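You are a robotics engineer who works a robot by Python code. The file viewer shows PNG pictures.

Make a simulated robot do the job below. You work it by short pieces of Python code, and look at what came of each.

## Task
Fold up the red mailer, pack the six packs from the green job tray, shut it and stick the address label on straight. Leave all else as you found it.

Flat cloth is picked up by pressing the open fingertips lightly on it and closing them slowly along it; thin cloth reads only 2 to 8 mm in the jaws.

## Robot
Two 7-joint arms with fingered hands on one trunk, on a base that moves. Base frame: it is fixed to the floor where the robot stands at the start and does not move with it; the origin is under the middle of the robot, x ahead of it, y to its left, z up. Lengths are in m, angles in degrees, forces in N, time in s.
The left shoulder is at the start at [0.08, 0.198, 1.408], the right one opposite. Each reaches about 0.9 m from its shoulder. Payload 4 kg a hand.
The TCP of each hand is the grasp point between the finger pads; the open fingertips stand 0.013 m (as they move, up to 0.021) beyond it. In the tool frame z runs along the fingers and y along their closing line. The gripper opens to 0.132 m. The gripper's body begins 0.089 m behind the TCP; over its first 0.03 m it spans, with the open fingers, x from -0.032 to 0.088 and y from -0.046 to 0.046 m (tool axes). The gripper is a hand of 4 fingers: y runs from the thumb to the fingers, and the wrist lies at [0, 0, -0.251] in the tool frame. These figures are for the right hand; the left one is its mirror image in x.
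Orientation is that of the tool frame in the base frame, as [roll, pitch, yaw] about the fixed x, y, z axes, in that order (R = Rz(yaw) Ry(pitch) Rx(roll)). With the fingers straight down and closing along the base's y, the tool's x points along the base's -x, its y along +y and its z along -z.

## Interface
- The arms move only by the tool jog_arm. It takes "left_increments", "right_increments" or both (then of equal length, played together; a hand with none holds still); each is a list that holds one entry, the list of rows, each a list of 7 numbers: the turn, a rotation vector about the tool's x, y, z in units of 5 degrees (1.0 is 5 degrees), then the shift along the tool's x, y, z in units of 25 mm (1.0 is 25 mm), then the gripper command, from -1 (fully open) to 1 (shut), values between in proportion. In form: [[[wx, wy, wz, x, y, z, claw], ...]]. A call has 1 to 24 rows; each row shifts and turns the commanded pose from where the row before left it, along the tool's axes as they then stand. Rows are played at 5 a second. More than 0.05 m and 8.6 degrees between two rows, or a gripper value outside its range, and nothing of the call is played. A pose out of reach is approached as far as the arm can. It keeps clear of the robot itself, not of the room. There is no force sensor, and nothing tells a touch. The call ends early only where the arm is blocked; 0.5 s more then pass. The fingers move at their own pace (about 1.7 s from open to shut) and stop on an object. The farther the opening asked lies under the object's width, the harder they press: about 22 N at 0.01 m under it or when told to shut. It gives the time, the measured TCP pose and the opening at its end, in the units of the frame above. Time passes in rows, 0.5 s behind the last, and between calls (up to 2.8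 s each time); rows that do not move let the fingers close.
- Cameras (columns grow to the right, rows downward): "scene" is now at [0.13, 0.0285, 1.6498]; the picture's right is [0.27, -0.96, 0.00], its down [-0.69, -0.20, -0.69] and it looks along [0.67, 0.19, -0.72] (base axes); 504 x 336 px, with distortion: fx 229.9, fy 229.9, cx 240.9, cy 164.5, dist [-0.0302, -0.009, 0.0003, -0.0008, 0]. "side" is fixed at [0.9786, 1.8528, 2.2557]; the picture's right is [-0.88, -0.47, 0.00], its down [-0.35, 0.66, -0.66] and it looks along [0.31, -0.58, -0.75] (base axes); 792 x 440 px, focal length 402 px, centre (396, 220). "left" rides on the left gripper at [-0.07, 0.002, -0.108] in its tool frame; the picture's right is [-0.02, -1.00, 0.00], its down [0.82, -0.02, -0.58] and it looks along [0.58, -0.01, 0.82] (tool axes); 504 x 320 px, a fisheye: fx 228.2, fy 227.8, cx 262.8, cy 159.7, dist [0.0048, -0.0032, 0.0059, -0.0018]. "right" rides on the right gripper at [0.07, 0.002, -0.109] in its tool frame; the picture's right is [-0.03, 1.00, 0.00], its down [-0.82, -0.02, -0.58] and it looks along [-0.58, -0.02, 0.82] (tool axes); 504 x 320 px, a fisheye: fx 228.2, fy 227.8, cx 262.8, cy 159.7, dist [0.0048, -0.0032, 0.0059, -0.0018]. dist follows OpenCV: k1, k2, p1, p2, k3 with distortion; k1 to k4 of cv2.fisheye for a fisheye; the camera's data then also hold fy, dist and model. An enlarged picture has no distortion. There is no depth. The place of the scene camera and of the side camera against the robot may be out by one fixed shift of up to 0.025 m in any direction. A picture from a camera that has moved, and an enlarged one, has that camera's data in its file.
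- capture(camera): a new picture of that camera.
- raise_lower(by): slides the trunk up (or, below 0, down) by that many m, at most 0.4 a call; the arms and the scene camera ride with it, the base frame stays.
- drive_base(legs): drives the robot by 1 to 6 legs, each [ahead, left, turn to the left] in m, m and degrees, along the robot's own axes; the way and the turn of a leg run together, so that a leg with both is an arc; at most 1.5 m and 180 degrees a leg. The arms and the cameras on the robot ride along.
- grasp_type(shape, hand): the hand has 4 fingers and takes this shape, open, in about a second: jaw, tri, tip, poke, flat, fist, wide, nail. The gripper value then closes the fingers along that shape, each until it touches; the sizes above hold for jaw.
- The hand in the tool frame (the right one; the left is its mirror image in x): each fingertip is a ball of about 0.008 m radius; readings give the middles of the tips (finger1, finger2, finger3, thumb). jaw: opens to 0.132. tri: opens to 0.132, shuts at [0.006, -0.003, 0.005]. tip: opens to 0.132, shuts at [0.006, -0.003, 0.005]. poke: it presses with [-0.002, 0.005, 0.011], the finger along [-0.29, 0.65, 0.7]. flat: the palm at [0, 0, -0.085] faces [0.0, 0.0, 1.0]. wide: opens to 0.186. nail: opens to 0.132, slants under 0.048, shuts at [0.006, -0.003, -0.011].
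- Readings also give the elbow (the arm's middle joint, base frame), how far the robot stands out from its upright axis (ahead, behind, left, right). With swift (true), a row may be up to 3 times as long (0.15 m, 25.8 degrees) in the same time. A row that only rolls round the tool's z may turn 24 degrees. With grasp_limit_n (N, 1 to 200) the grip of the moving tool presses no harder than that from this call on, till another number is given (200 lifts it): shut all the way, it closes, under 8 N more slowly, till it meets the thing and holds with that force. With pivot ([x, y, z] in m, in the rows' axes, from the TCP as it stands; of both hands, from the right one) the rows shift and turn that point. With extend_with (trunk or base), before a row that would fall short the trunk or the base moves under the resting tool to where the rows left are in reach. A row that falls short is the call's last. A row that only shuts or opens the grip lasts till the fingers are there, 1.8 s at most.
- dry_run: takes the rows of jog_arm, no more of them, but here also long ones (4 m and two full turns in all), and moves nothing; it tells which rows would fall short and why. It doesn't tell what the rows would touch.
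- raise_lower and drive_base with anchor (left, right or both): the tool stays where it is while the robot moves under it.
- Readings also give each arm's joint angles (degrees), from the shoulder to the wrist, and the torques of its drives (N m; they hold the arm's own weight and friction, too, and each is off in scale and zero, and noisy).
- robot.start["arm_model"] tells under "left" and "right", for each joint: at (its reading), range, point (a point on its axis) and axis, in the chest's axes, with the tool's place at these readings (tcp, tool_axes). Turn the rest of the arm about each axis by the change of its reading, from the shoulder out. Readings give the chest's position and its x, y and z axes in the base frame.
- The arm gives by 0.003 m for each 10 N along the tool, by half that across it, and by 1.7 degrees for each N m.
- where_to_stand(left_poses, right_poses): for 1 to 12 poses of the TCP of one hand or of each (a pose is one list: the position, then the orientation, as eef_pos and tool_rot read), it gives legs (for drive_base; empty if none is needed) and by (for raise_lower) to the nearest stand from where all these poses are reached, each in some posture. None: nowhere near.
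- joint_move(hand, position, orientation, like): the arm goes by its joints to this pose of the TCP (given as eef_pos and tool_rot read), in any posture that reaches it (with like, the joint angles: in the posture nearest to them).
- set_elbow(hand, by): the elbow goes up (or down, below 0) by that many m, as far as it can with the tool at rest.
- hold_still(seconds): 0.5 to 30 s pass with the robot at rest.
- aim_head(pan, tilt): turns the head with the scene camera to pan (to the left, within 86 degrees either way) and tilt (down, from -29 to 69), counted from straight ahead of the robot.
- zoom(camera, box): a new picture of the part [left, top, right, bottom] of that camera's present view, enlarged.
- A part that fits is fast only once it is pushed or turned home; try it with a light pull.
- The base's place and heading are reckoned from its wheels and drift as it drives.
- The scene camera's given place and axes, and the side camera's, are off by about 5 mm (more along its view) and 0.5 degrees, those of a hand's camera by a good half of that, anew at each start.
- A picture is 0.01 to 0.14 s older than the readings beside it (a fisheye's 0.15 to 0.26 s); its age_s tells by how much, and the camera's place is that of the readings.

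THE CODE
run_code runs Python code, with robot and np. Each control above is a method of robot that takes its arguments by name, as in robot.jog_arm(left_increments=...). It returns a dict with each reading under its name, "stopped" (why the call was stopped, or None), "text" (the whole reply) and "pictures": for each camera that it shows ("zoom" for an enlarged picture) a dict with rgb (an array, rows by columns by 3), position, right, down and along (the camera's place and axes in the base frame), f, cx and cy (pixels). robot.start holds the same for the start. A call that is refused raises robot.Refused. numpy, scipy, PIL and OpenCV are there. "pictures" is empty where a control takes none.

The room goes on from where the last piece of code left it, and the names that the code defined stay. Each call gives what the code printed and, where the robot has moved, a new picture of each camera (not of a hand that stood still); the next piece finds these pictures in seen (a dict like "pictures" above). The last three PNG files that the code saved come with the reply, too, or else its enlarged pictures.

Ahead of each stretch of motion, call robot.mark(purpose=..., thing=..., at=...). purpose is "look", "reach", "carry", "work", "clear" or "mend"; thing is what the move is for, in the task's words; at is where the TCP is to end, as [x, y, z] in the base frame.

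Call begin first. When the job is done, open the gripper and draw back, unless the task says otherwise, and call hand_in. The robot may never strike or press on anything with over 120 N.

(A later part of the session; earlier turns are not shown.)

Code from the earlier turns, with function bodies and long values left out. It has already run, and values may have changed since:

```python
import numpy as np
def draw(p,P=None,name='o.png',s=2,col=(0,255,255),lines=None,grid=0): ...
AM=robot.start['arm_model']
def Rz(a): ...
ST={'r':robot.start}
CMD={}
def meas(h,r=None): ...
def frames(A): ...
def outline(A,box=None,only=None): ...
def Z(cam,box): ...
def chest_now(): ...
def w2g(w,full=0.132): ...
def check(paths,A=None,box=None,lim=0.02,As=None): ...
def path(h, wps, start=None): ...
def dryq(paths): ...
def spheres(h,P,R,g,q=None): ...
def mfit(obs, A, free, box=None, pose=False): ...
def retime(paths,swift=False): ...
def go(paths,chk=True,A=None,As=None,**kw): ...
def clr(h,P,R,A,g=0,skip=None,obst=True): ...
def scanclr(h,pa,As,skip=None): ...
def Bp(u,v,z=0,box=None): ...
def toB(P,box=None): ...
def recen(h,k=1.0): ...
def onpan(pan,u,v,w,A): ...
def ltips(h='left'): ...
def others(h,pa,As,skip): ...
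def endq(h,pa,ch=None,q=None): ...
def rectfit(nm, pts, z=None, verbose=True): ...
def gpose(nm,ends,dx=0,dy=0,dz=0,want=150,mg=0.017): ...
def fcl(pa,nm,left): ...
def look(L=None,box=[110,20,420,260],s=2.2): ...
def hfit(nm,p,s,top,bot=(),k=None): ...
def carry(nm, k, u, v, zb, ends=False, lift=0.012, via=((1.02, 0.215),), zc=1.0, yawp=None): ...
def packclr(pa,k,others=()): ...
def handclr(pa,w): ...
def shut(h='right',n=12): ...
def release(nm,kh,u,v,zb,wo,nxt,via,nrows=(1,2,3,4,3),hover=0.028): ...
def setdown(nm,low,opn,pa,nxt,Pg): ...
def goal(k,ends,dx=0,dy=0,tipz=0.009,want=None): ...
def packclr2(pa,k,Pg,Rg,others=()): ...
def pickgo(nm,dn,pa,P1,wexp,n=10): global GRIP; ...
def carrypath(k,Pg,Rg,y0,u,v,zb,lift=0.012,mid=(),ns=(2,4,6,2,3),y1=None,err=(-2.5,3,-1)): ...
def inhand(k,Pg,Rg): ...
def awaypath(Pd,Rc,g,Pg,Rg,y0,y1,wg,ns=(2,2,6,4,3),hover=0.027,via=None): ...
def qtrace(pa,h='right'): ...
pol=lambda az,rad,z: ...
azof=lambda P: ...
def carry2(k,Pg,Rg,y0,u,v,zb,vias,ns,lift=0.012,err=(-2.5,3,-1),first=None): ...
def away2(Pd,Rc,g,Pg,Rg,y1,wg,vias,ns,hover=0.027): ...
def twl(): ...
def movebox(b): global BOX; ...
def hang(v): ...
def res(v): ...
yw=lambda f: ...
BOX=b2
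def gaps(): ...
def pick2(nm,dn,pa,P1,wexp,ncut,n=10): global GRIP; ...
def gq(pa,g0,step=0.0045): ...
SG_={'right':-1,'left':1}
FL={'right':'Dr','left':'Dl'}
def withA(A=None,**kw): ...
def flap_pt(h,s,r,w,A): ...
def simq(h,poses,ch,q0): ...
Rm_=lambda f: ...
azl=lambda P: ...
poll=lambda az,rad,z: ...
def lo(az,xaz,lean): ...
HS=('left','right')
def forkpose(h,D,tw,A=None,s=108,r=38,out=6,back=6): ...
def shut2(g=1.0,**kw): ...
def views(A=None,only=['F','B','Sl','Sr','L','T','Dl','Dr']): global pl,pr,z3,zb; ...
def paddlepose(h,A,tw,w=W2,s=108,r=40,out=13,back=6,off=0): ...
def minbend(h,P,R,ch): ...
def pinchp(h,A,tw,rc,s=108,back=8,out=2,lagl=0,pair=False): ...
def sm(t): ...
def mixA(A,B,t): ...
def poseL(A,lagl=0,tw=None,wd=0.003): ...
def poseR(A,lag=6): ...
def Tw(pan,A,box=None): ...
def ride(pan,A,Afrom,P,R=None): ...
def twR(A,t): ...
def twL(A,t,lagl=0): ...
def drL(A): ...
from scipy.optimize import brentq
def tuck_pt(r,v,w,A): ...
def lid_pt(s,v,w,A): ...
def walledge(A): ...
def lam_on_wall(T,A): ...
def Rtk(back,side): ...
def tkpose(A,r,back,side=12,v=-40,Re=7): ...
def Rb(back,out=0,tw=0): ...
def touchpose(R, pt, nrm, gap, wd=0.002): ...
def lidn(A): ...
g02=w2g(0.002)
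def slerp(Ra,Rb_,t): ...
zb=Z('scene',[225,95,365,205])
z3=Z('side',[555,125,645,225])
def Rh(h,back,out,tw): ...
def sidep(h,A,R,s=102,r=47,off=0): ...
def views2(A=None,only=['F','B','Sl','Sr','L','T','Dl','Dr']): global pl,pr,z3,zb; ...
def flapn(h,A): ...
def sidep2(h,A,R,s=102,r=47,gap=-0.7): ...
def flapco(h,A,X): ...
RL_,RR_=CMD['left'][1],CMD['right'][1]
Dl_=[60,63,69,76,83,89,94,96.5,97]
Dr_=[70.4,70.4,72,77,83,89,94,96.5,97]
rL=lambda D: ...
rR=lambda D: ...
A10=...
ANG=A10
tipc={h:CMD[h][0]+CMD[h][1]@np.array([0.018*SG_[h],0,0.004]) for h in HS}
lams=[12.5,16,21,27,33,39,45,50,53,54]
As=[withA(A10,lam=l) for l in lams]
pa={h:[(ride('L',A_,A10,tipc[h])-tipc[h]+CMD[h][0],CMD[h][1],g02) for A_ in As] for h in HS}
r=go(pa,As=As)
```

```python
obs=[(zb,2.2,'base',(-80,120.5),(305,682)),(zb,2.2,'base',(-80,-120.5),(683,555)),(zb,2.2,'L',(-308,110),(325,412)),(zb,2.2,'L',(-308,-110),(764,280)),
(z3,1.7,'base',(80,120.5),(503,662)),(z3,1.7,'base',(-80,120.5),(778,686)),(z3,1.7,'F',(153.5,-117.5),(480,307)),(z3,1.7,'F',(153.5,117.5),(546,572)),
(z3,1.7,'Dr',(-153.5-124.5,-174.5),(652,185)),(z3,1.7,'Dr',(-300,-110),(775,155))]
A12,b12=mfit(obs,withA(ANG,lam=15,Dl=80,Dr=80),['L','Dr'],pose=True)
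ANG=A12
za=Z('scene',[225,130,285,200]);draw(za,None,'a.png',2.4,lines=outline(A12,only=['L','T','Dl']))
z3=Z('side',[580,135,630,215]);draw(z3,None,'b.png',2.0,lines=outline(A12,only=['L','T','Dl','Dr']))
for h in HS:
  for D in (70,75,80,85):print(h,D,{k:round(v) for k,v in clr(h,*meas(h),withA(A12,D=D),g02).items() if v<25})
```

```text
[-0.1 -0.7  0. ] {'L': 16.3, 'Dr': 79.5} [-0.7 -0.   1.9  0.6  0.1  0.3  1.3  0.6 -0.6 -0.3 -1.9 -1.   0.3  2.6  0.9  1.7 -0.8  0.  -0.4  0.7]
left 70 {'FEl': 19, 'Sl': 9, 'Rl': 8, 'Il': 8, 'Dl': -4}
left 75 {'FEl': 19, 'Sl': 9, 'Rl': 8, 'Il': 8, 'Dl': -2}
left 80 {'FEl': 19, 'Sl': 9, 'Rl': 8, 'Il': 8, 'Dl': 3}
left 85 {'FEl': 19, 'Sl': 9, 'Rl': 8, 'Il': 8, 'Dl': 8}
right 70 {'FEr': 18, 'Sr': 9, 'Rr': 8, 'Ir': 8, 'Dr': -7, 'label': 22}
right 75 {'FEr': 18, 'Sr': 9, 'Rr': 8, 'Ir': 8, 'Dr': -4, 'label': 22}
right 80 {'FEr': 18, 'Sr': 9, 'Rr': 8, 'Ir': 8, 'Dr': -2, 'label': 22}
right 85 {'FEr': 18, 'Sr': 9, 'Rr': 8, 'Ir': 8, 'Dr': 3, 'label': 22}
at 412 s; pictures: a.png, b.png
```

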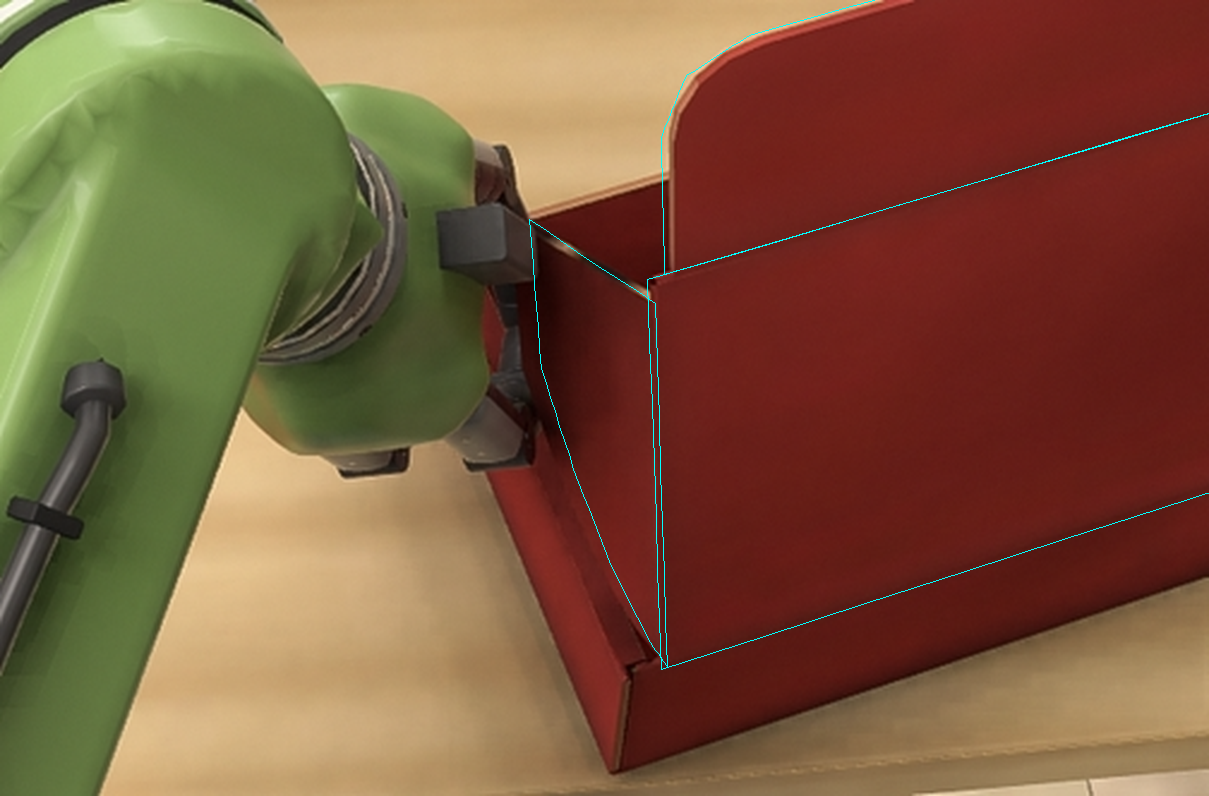

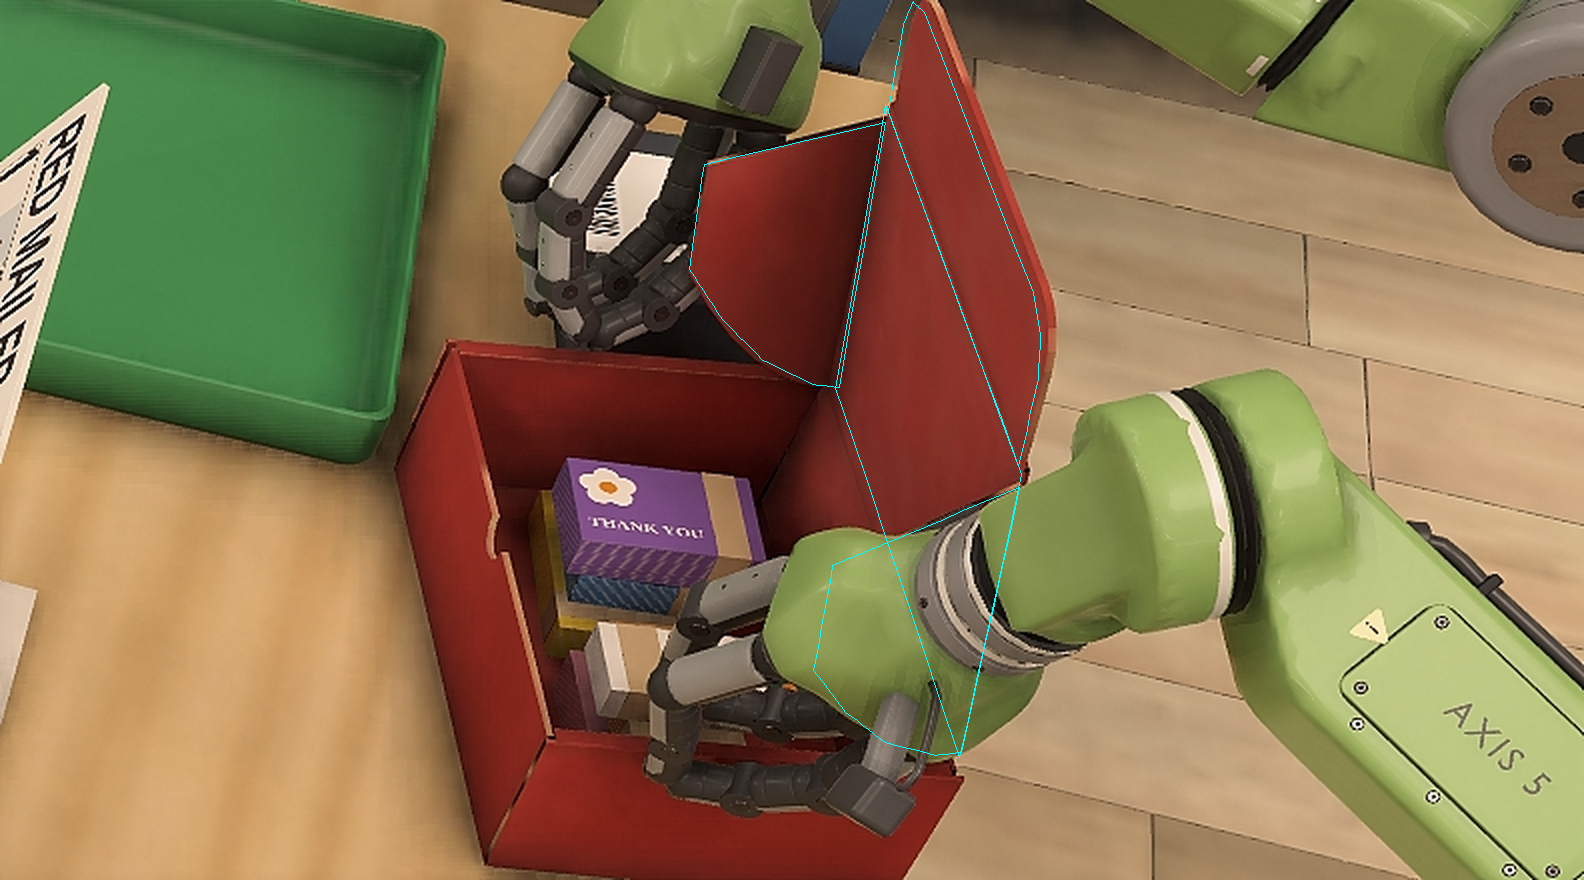

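```python
ch=chest_now()
for h in HS:print(h,'shoulder',np.round(toB(ch[0]+ch[1]@np.array(AM[h]['point'][1]))))
def hookp(A,beta,wd=0.007,v=0,slide=0,gap=0,RB=7.5):
    # rear balls on the tuck's outer face, front balls against its tip edge
    phi=A['L']+A['B']-90+A['T'];pr_=np.radians(phi+beta);d=16+wd*1000
    hB=RB-d*np.cos(pr_)            # front ball's height over the outer face
    e=hB if hB>0 else min(0,hB+3)
    rB=66.5+np.sqrt(max(RB**2-e**2,0));rA=rB-d*np.sin(pr_)+slide
    if hB>RB-0.01:rA=66.5-d
    R=Rb(beta);return Bp(*tuck_pt(rA,v,-3-RB-gap,A))-R@np.array([0,d/2000,0.005]),R,rA
print(np.round(Rz(-BOX['a'])@Rb(0),2))
qs={h:np.array(ST['r'][h+'_joint angles']) for h in HS}
for h in HS:
    q=qs[h]
    for lam,T,beta in ((16,0,45),(16,0,35),(20,0,35),(20,25,15),(20,50,0),(20,75,-8),(20,110,-10)):
        A_=withA(ANG,lam=lam,T=T);P,R,rA=hookp(A_,beta);s_=simq(h,[(P,R)],ch,q)[0];q=np.array(s_[0],float)
        print(h,lam,T,beta,np.round(toB(P)),round(rA,1),s_,{k:round(v) for k,v in clr(h,P,R,A_,w2g(0.007)).items() if v<15})
for h in HS:
    for bk in (35,45):
        R=Rb(bk);P=touchpose(R,onpan('B',-80-58,0,-3,ANG),-frames(ANG)['B'][:3,2],0)
        print('back',h,bk,np.round(toB(P)),simq(h,[(P,R)],ch,qs[h]),{k:round(v) for k,v in clr(h,P,R,withA(ANG,lam=16),g02).items() if v<25})
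```

```text
left shoulder [-317.  457.  546.]
right shoulder [-450.   85.  545.]
[[-0. -1. -0.]
 [-1.  0.  0.]
 [ 0.  0. -1.]]
left 16 0 45 [-30.   0. 287.] 53.9 ([-57, 11, 48, 64, 3, -132, -75], 0, 0) {'T': -2}
left 16 0 35 [-28.  -0. 287.] 55.0 ([-53, 14, 52, 59, 19, -141, -70], 0, 0) {'T': -1}
left 20 0 35 [-14.  -0. 283.] 54.7 ([-51, 15, 50, 59, 18, -138, -72], 0, 0) {'T': -2}
left 20 25 15 [ 11.  -0. 270.] 54.0 ([-40, 26, 52, 42, 44, -145, -68], 0, 0) {'T': -2}
left 20 50 0 [ 27.   0. 249.] 52.4 ([-33, 38, 44, 29, 57, -144, -70], 0, 0) {'T': -2}
left 20 75 -8 [ 30.   0. 226.] 47.6 ([-30, 45, 35, 24, 61, -141, -74], 0, 0) {'T': 0}
left 20 110 -10 [ 22.  -0. 200.] 43.5 ([-31, 45, 32, 25, 60, -138, -75], 0, 0) {'T': 0}
right 16 0 45 [-30.   0. 287.] 53.9 ([0, -14, 34, 125, 149, 126, -56], 0, 0) {'T': -2}
right 16 0 35 [-28.  -0. 287.] 55.0 ([-3, -12, 46, 112, 132, 146, -69], 0, 0) {'T': -1}
right 20 0 35 [-14.  -0. 283.] 54.7 ([-3, -9, 43, 110, 133, 143, -66], 0, 0) {'T': -2}
right 20 25 15 [ 11.  -0. 270.] 54.0 ([-8, -5, 69, 68, 113, 160, -81], 0, 0) {'T': -2}
right 20 50 0 [ 27.   0. 249.] 52.4 ([-10, 9, 74, 34, 109, 160, -81], 0, 0) {'T': -2}
right 20 75 -8 [ 30.   0. 226.] 47.6 ([-10, 18, 68, 24, 107, 161, -81], 0, 0) {'T': 0}
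right 20 110 -10 [ 22.  -0. 200.] 43.5 ([-10, 17, 64, 26, 108, 159, -80], 0, 0) {'T': 0}
back left 35 [-103.    0.   60.] [([-62, 8, 30, 58, 1, -110, -65], 0, 0)] {'B': 1, 'L': 2}
back left 45 [-102.    0.   60.] [([-66, 9, 26, 57, -11, -107, -61], 0, 0)] {'B': 1, 'L': 4}
back right 35 [-103.    0.   60.] [([0, -13, -12, 133, 163, 90, -46], 4, 2)] {'B': 1, 'L': 2}
back right 45 [-102.    0.   60.] [([-6, -15, -20, 138, 163, 72, -32], 18, 7)] {'B': 1, 'L': 4}
at 412 s; pictures: none, as the robot has not moved
```

```python
g7=w2g(0.007)
A13=withA(ANG,Dr=76,Dl=80)
Ph,Rh_,_=hookp(A13,45,slide=5,gap=7)
P0r,R0r=CMD['right'][:2];Br=toB(P0r);print(Br,toB(Ph))
pr_=path('right',[(Bp(*(Br+[10,-16,16])),R0r,g7,2),(Bp(36,-176,165),slerp(R0r,Rh_,0.15),g7,2),(Bp(-5,-172,262),slerp(R0r,Rh_,0.5),g7,3),(Bp(-42,-110,312),slerp(R0r,Rh_,0.8),g7,3),(Bp(*(toB(Ph)+[-8,-22,8])),Rh_,g7,3),(Ph,Rh_,g7,2)])
pr_=[(P,R,g7) for P,R,g in pr_]
scanclr('right',pr_,[withA(A13,Dr=79),A13]);check({'right':pr_},A=A13);qtrace(pr_);print(dryq(retime({'right':pr_})))
```

```text
[  29.6317 -131.2632   91.7869] [-42.5407  -0.     295.3981]
0:Dr3 1:Dr9 2:Dr19 3:Dr28 4:Dr30 5:Dr45 6:T42 7:T27 8:T15 9:T16 10:T19 11:T17 12:T14 13:T9 14:T4
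15 rows; right/fing/Dr 1@0, right/tip/T 4@14 {'right': array([  1., -11.,  29., 130., 146., 132., -60.])}
radius/q2 535/33 541/35 547/33 551/32 545/27 530/21 513/15 494/10 472/4 452/-1 433/-5 418/-9 413/-11 414/-11 416/-11
every row is in reach
at 415 s; pictures: scene, side
```

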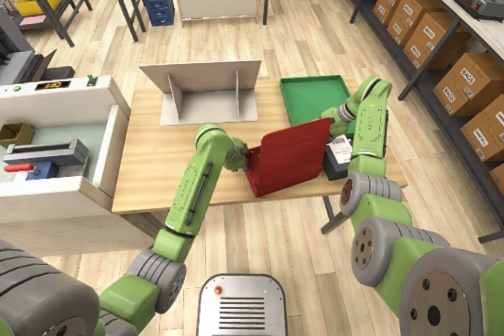

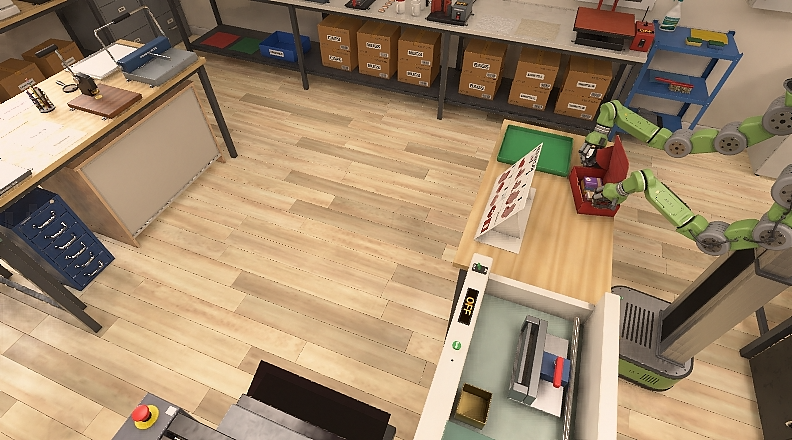

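```python
Ph,Rh_,_=hookp(A13,45,slide=6,gap=14)
pr_=path('right',[(Bp(*(Br+[10,-18,16])),R0r,g7,2),(Bp(36,-178,165),slerp(R0r,Rh_,0.15),g7,2),(Bp(-5,-176,266),slerp(R0r,Rh_,0.5),g7,3),(Bp(-48,-114,316),slerp(R0r,Rh_,0.8),g7,3),(Bp(*(toB(Ph)+[-6,-22,7])),Rh_,g7,3),(Ph,Rh_,g7,2)])
pr_=[(P,R,g7) for P,R,g in pr_]
scanclr('right',pr_,[withA(A13,Dr=79),withA(A13,lam=11,Dr=68)])
robot.mark(purpose='reach',thing='tuck flap of the red mailer',at=Ph.tolist())
r=go({'right':pr_},A=A13)
if r: views2(A13);print(ltips('right'),np.round(np.array(ST['r']['right_fingertips'])*1000,1).tolist())
```

```text
0:Dr5 1:Dr7 2:Dr17 3:Dr24 4:Dr26 5:Dr45 6:T47 7:T34 8:T17 9:T15 10:T15 11:T13 12:T10 13:T6 14:T3
15 rows; right/fing/Dr 2@0 {'right': array([  1., -11.,  29., 132., 145., 134., -61.])}
right B [-47.    2.9 295.3] err [ 2.1  2.9 -2.8] [ 0.2  0.1 -0.2] w 0.0077 q [0.9, -11.7, 29.4, 131.8, 145.1, 134.1, -60.2] elb [-401.   72.  228.]
[[-51.3 -14.7 283.5]
 [-50.6  20.4 284.2]
 [-35.1  20.9 300.6]
 [-36.2 -15.1 299. ]] [[17.6, 11.3, 5.3], [-17.5, 10.5, 5.3], [-18.1, -12.1, 4.6], [17.9, -10.3, 5.0]]
at 420 s; pictures: scene, right, side, a.png, b.png, c.png
```

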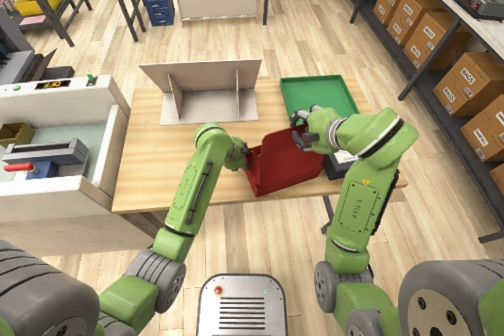

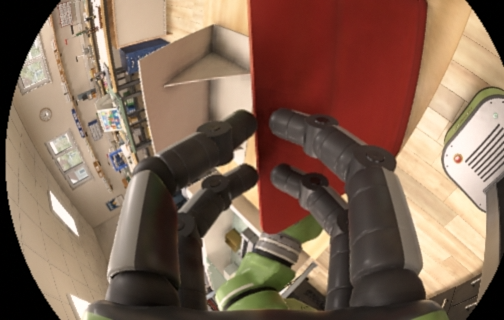

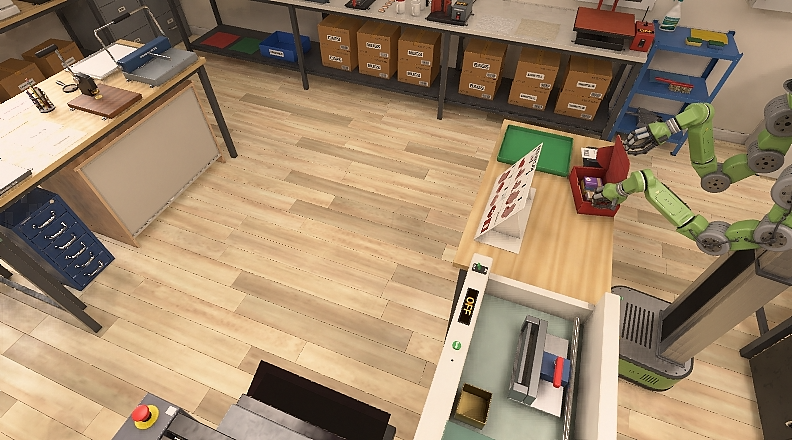

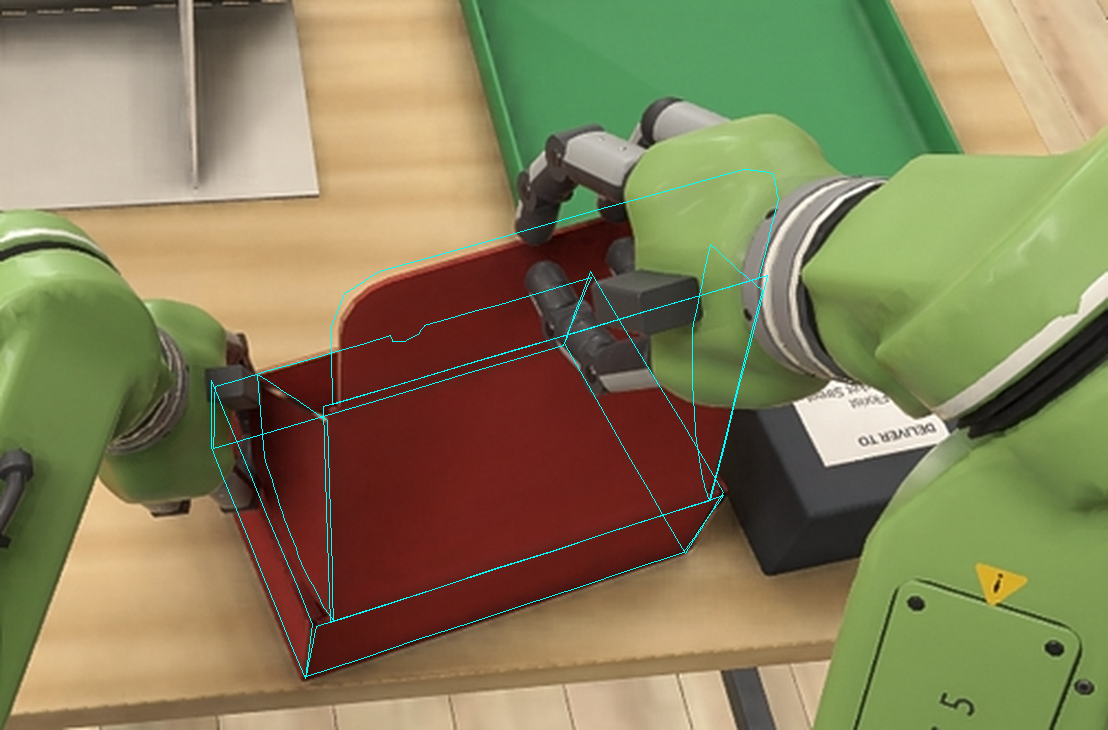

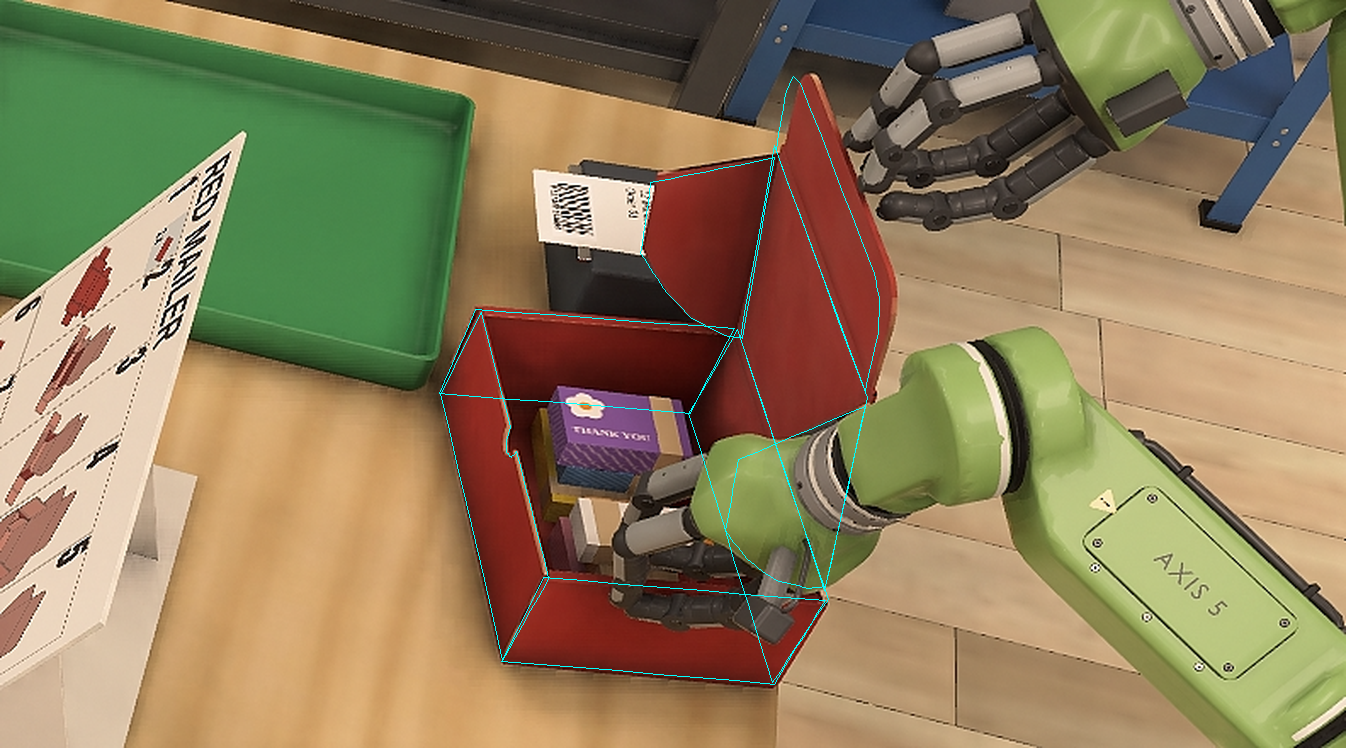

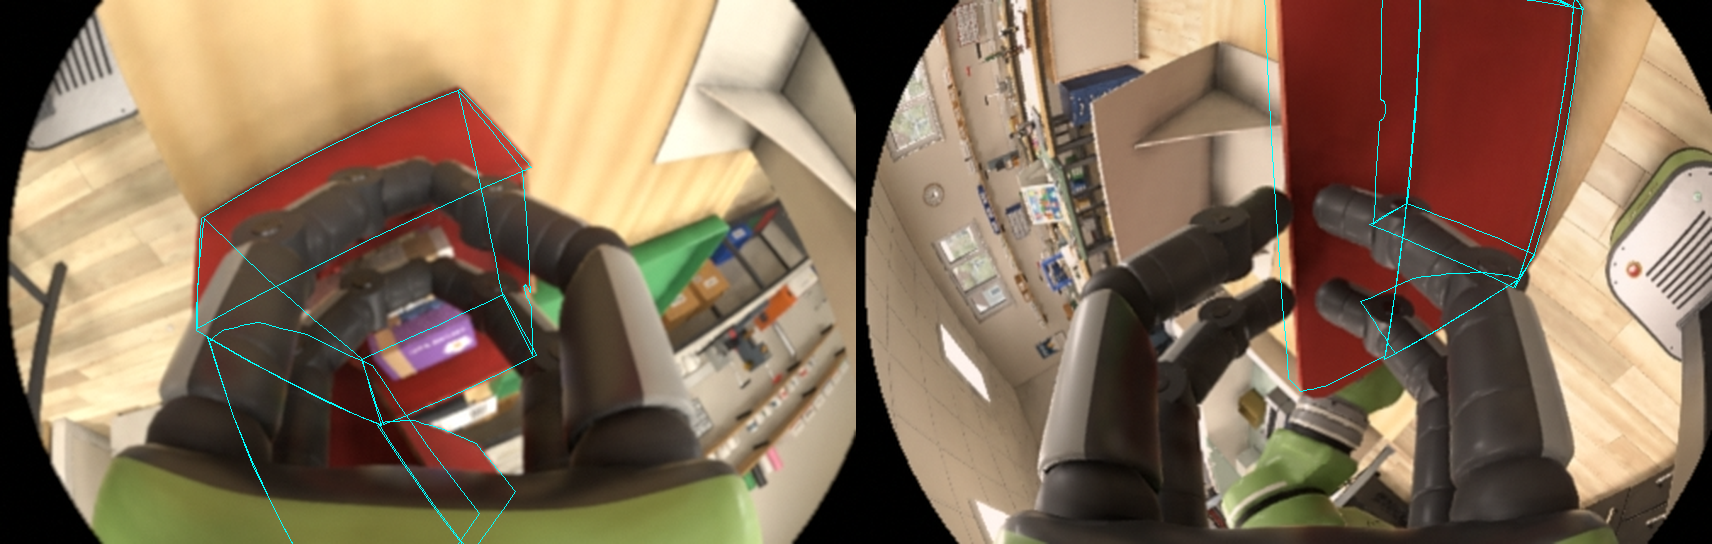

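```python
ANG=withA(A13,lam=13,Dr=73)
recen('right')
WD=0.0065
def backp(R,A,gap,v=0,z=58):
    nrm=-frames(A)['B'][:3,2];n=Rz(BOX['a'])@nrm
    T=np.array([[sx*0.018,sy*0.0046,0.004] for sx in(1,-1) for sy in(1,-1)])@R.T;i=np.argmin(T@n)
    return Bp(*onpan('B',-80-z,v,-3-8-gap,A))-T[i]
A14=withA(ANG,lam=21,D=84)
seqR=[(13,6,3),(14,5,0),(15.5,3,0),(17,0.5,0),(18.5,-1.5,0),(20,-2,0),(21,-2,0)]
pr_=[(*hookp(withA(ANG,lam=l),np.interp(l,[13,21],[45,41]),WD,slide=sl,gap=gp)[:2],g7) for l,sl,gp in seqR]
print(np.round([toB(x[0]) for x in pr_],1).tolist(),toB(CMD['right'][0]))
for l in (13,17,21):print(l,{k:round(v) for k,v in clr('left',*meas('left'),withA(ANG,lam=l,Dl=84),g02).items() if v<25})
qsv=np.array(ST['r']['left_joint angles'])
for bk,out,tw in ((40,25,10),(30,35,0),(30,35,-20),(25,30,-35),(35,15,0)):
    R=Rb(bk,out,tw);P=backp(R,A14,0);q=simq('left',[(P,R)],ch,qsv)[0]
    X1,r1,_=spheres('left',P,R,g02,np.array(q[0],float));o=[]
    for lam,T,beta in ((21,0,41),(20,50,0),(20,110,-10)):
        Pq,Rq,_=hookp(withA(ANG,lam=lam,T=T),beta);qq=simq('right',[(Pq,Rq)],ch,np.array(ST['r']['right_joint angles']))[0][0]
        X2,r2,_=spheres('right',Pq,Rq,g7,np.array(qq,float));o.append(round(1000*(np.linalg.norm(X1[:,None]-X2[None],axis=2)-r1[:,None]-r2[None]).min()))
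    print(bk,out,tw,np.round(toB(P)),q,{k:round(v) for k,v in clr('left',P,R,withA(ANG,lam=15),g02).items() if v<25},o)
```

```text
[[-42.2, -0.0, 296.5], [-35.8, 0.0, 294.0], [-30.7, 0.0, 290.8], [-25.9, -0.0, 286.9], [-21.2, -0.0, 283.4], [-16.0, 0.0, 281.1], [-12.5, -0.0, 279.9]] [-46.9717   2.8768 295.3   ]
13 {'FEl': 19, 'Sl': 9, 'Rl': 9, 'Il': 9, 'Dl': 8}
17 {'FEl': 19, 'Sl': 9, 'Rl': 9, 'Il': 9, 'Dl': 6}
21 {'L': 20, 'T': 25, 'FEl': 19, 'Sl': 9, 'Rl': 9, 'Il': 9, 'Dl': 2}
40 25 10 [-105.  -13.   62.] ([-56, -13, 29, 82, -6, -69, -99], 0, 0) {'B': -3, 'L': -2} [21, 56, 55]
30 35 0 [-103.  -12.   66.] ([-52, -15, 31, 83, 4, -66, -97], 0, 0) {'B': -4, 'L': -4} [41, 61, 57]
30 35 -20 [-99.  16.  48.] ([-58, -14, 30, 80, -11, -76, -64], 0, 0) {'B': -4, 'L': -1} [20, 64, 65]
25 30 -35 [-104.   13.   50.] ([-61, -6, 33, 70, -6, -94, -42], 0, 0) {'B': -3, 'L': 0} [-27, 32, 33]
35 15 0 [-101.  -16.   61.] ([-60, -2, 32, 68, -4, -91, -77], 0, 0) {'B': -4, 'L': -2} [-34, 20, 19]
at 420 s; pictures: none, as the robot has not moved
```

```python
RBk=Rb(41,27,6)
def backp2(R,A,gap,v=-8,z=52):
    def f(u):
        c=clr('left',Bp(u,v,z),R,A,g02,obst=False);return min(c['B'],c['L'])-gap
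    return Bp(brentq(f,-150,-95),v,z)
Pb=backp2(RBk,A14,9);print(toB(Pb),toB(backp2(RBk,A14,0)))
P0l,R0l=CMD['left'][:2];Bl=toB(P0l)
pl_=path('left',[(P0l,R0l,g02,5),(Bp(*(Bl+[4,26,4])),R0l,g02,2),(Bp(-30,182,84),slerp(R0l,RBk,0.25),g02,2),(Bp(-112,158,68),slerp(R0l,RBk,0.6),g02,3),(Bp(-132,70,56),slerp(R0l,RBk,0.9),g02,3),(Pb,RBk,g02,3)])
As=[withA(ANG,lam=l,Dl=max(80,70+l*0.65),Dr=73+(l-13)*1.2) for l,_,_ in seqR]
scanclr('left',pl_,As)
pa={'left':pl_,'right':pr_};check(pa,As=As);qtrace(pl_,'left');print(dryq(retime(pa)))
```

```text
[-116.905   -8.      52.   ] [-107.8979   -8.       52.    ]
0:Dl3 1:Dl3 2:Dl3 3:Dl4 4:Dl2 5:Dl12 6:Sl21 7:Sl26 8:Sl35 9:Sl36 10:Sl28 11:B24 12:B24 13:B19 14:B24 15:B24 16:B18 17:B9
18 rows; right/tip/T -4@6, left/fing/Dl 2@4, left/body/Dl 16@0, self 18@17 {'left': array([-59., -13.,  27.,  82., -12., -68., -91.]), 'right': array([ -2.,  -5.,  29., 122., 142., 135., -60.])}
radius/q2 478/-15 478/-15 478/-15 478/-15 478/-15 471/-16 463/-18 436/-25 399/-33 375/-39 361/-42 364/-42 381/-38 405/-33 430/-28 454/-24 481/-19 507/-13
every row is in reach
at 420 s; pictures: scene, side
```

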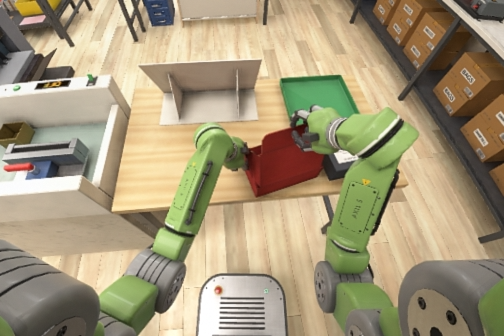

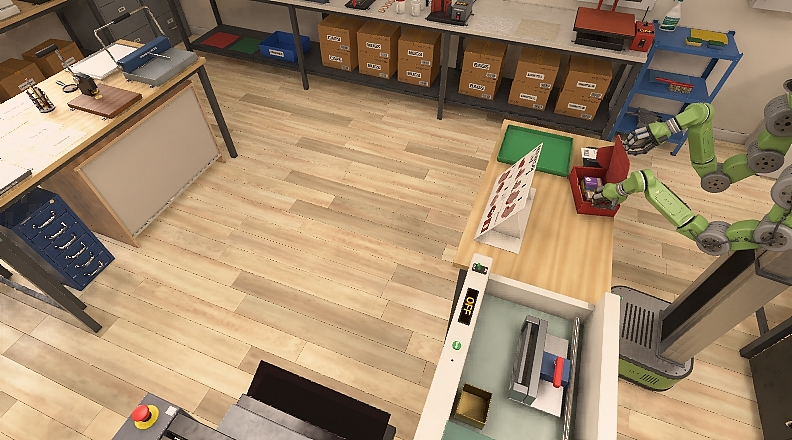

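```python
robot.mark(purpose='work',thing='lid of the red mailer',at=pr_[-1][0].tolist())
r=go({'right':pr_},As=As)
if r:
    views2(A14);print(ltips('right'),np.round(np.array(ST['r']['right_fingertips'])*1000,1).tolist())
```

```text
7 rows; right/tip/T -4@6, left/fing/Dl 1@6, left/tip/Dl 8@6, left/body/Dl 16@0, left/body/L 20@6 {'right': array([ -2.,  -5.,  29., 122., 142., 135., -60.])}
right B [-13.6  -2.2 283. ] err [-1.  -2.2  3.1] [-0.1 -0.   0. ] w 0.0077 q [-1.2, -5.6, 29.9, 122.2, 141.7, 135.5, -61.4] elb [-367.   61.  239.]
[[-18.6 -19.8 271.6]
 [-18.3  16.2 270.5]
 [ -1.4  15.9 286. ]
 [ -1.9 -21.  286.8]] [[17.6, 11.3, 5.3], [-18.4, 11.8, 6.3], [-18.1, -11.2, 5.7], [18.8, -11.2, 4.8]]
at 423 s; pictures: scene, right, side, a.png, b.png, c.png
```

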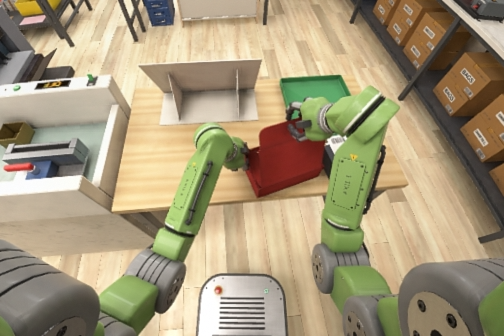

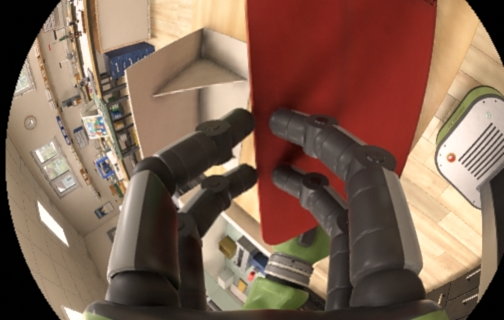

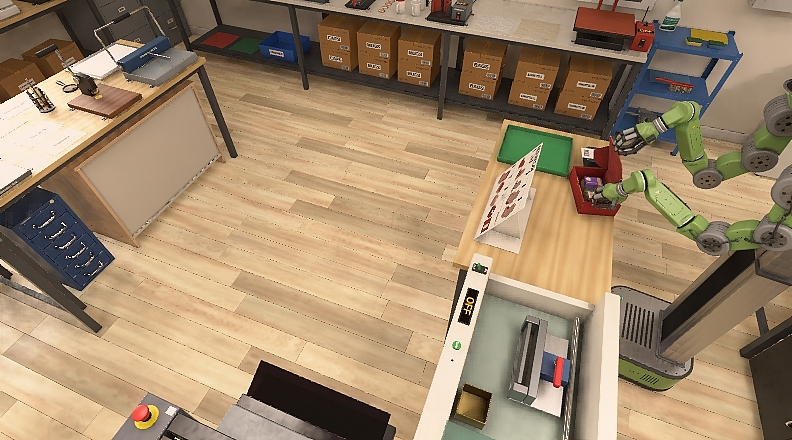

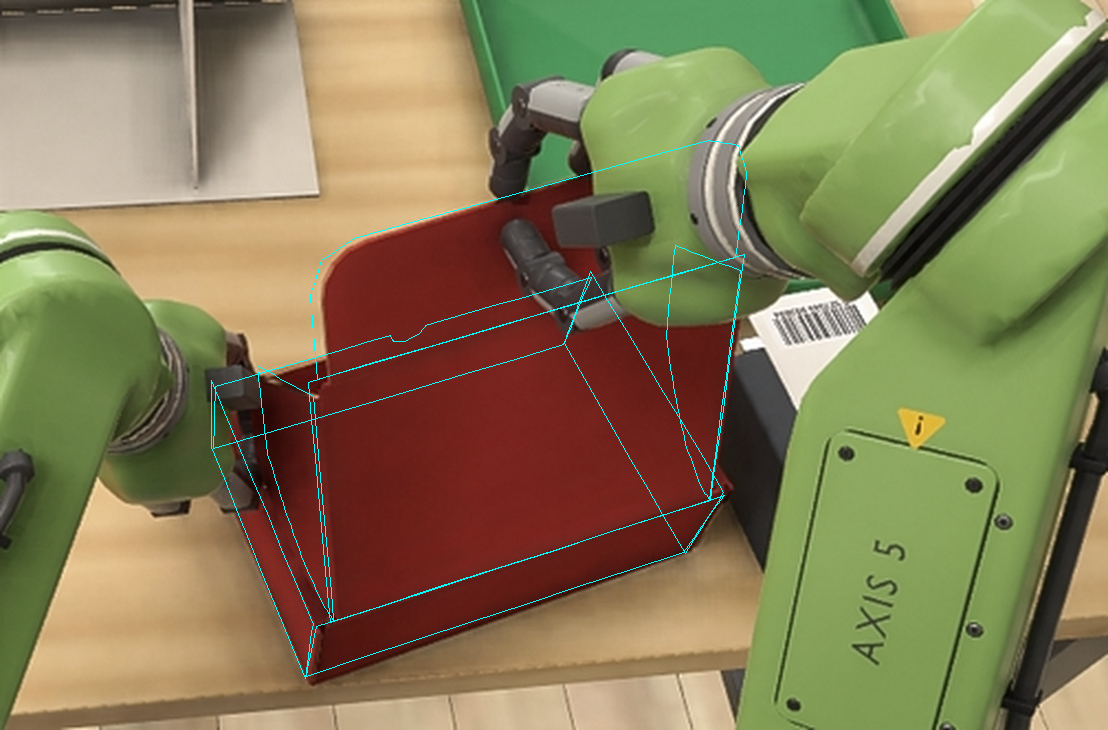

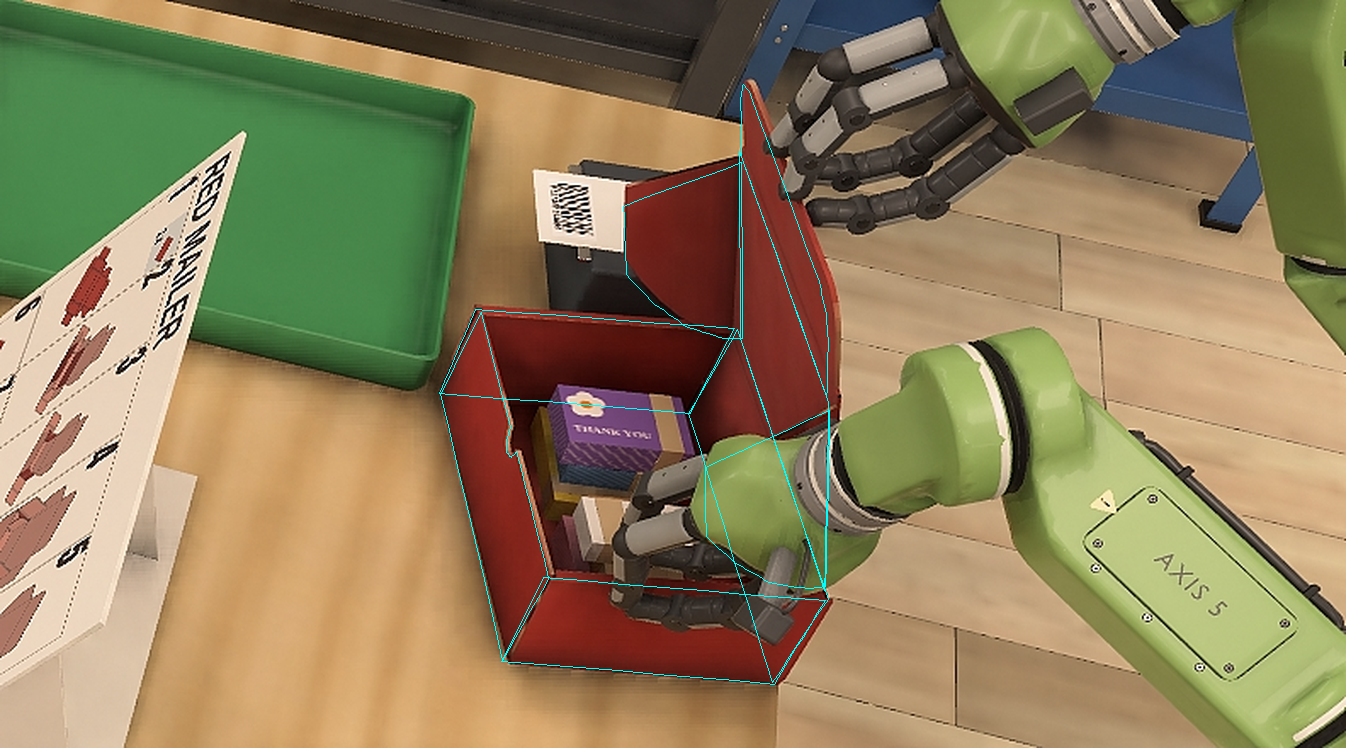

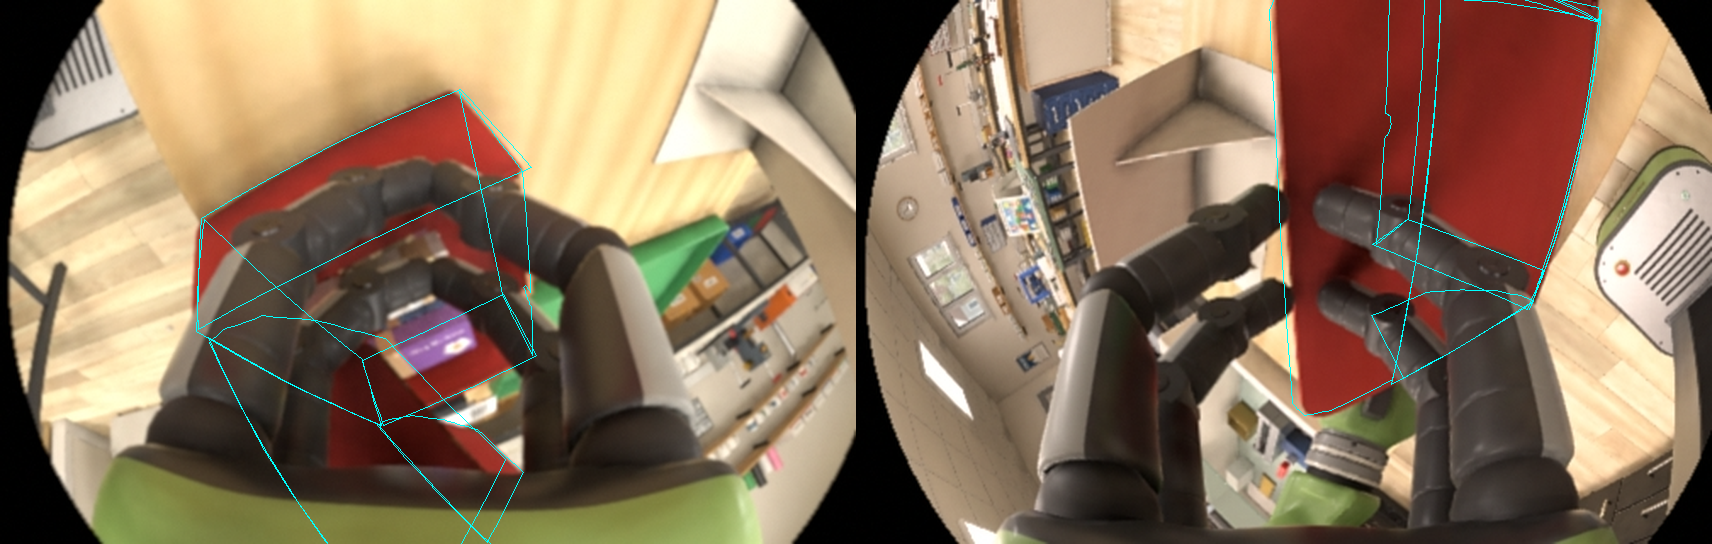

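```python
zd=Z('side',[590,148,618,176]);draw(zd,None,'a.png',2.0)
za=Z('scene',[305,150,335,180]);draw(za,None,'b.png',2.0)
zc=Z('scene',[240,160,280,200]);draw(zc,None,'c.png',2.0)
obs=[(zb,2.2,'base',(-80,120.5),(311,683)),(zb,2.2,'base',(-80,-120.5),(690,551)),(zb,2.2,'L',(-308,110),(318,388)),
(z3,1.7,'base',(80,120.5),(507,662)),(z3,1.7,'base',(-80,120.5),(780,685)),(z3,1.7,'F',(153.5,-117.5),(480,307)),(z3,1.7,'F',(153.5,117.5),(551,572)),
(z3,1.7,'Dr',(-153.5-124.5,-174.5),(627,183)),(z3,1.7,'Dr',(-300,-110),(741,156)),(z3,1.7,'Dr',(-153.5-67.5,-174.5),(625,251))]
A15,b15=mfit(obs,withA(A14,Dr=70),['L','Dr'],pose=True)
```

```text
[-1.2 -2.4  0.8] {'L': 22.9, 'Dr': 68.3} [ 0.1 -0.7  1.  -0.   0.3 -0.3 -0.4 -0.5 -0.9 -2.2 -0.2  2.2  0.6  1.4 -1.  -0.1  0.5  1.6  1.5  0.3]
at 423 s; pictures: a.png, b.png, c.png
```

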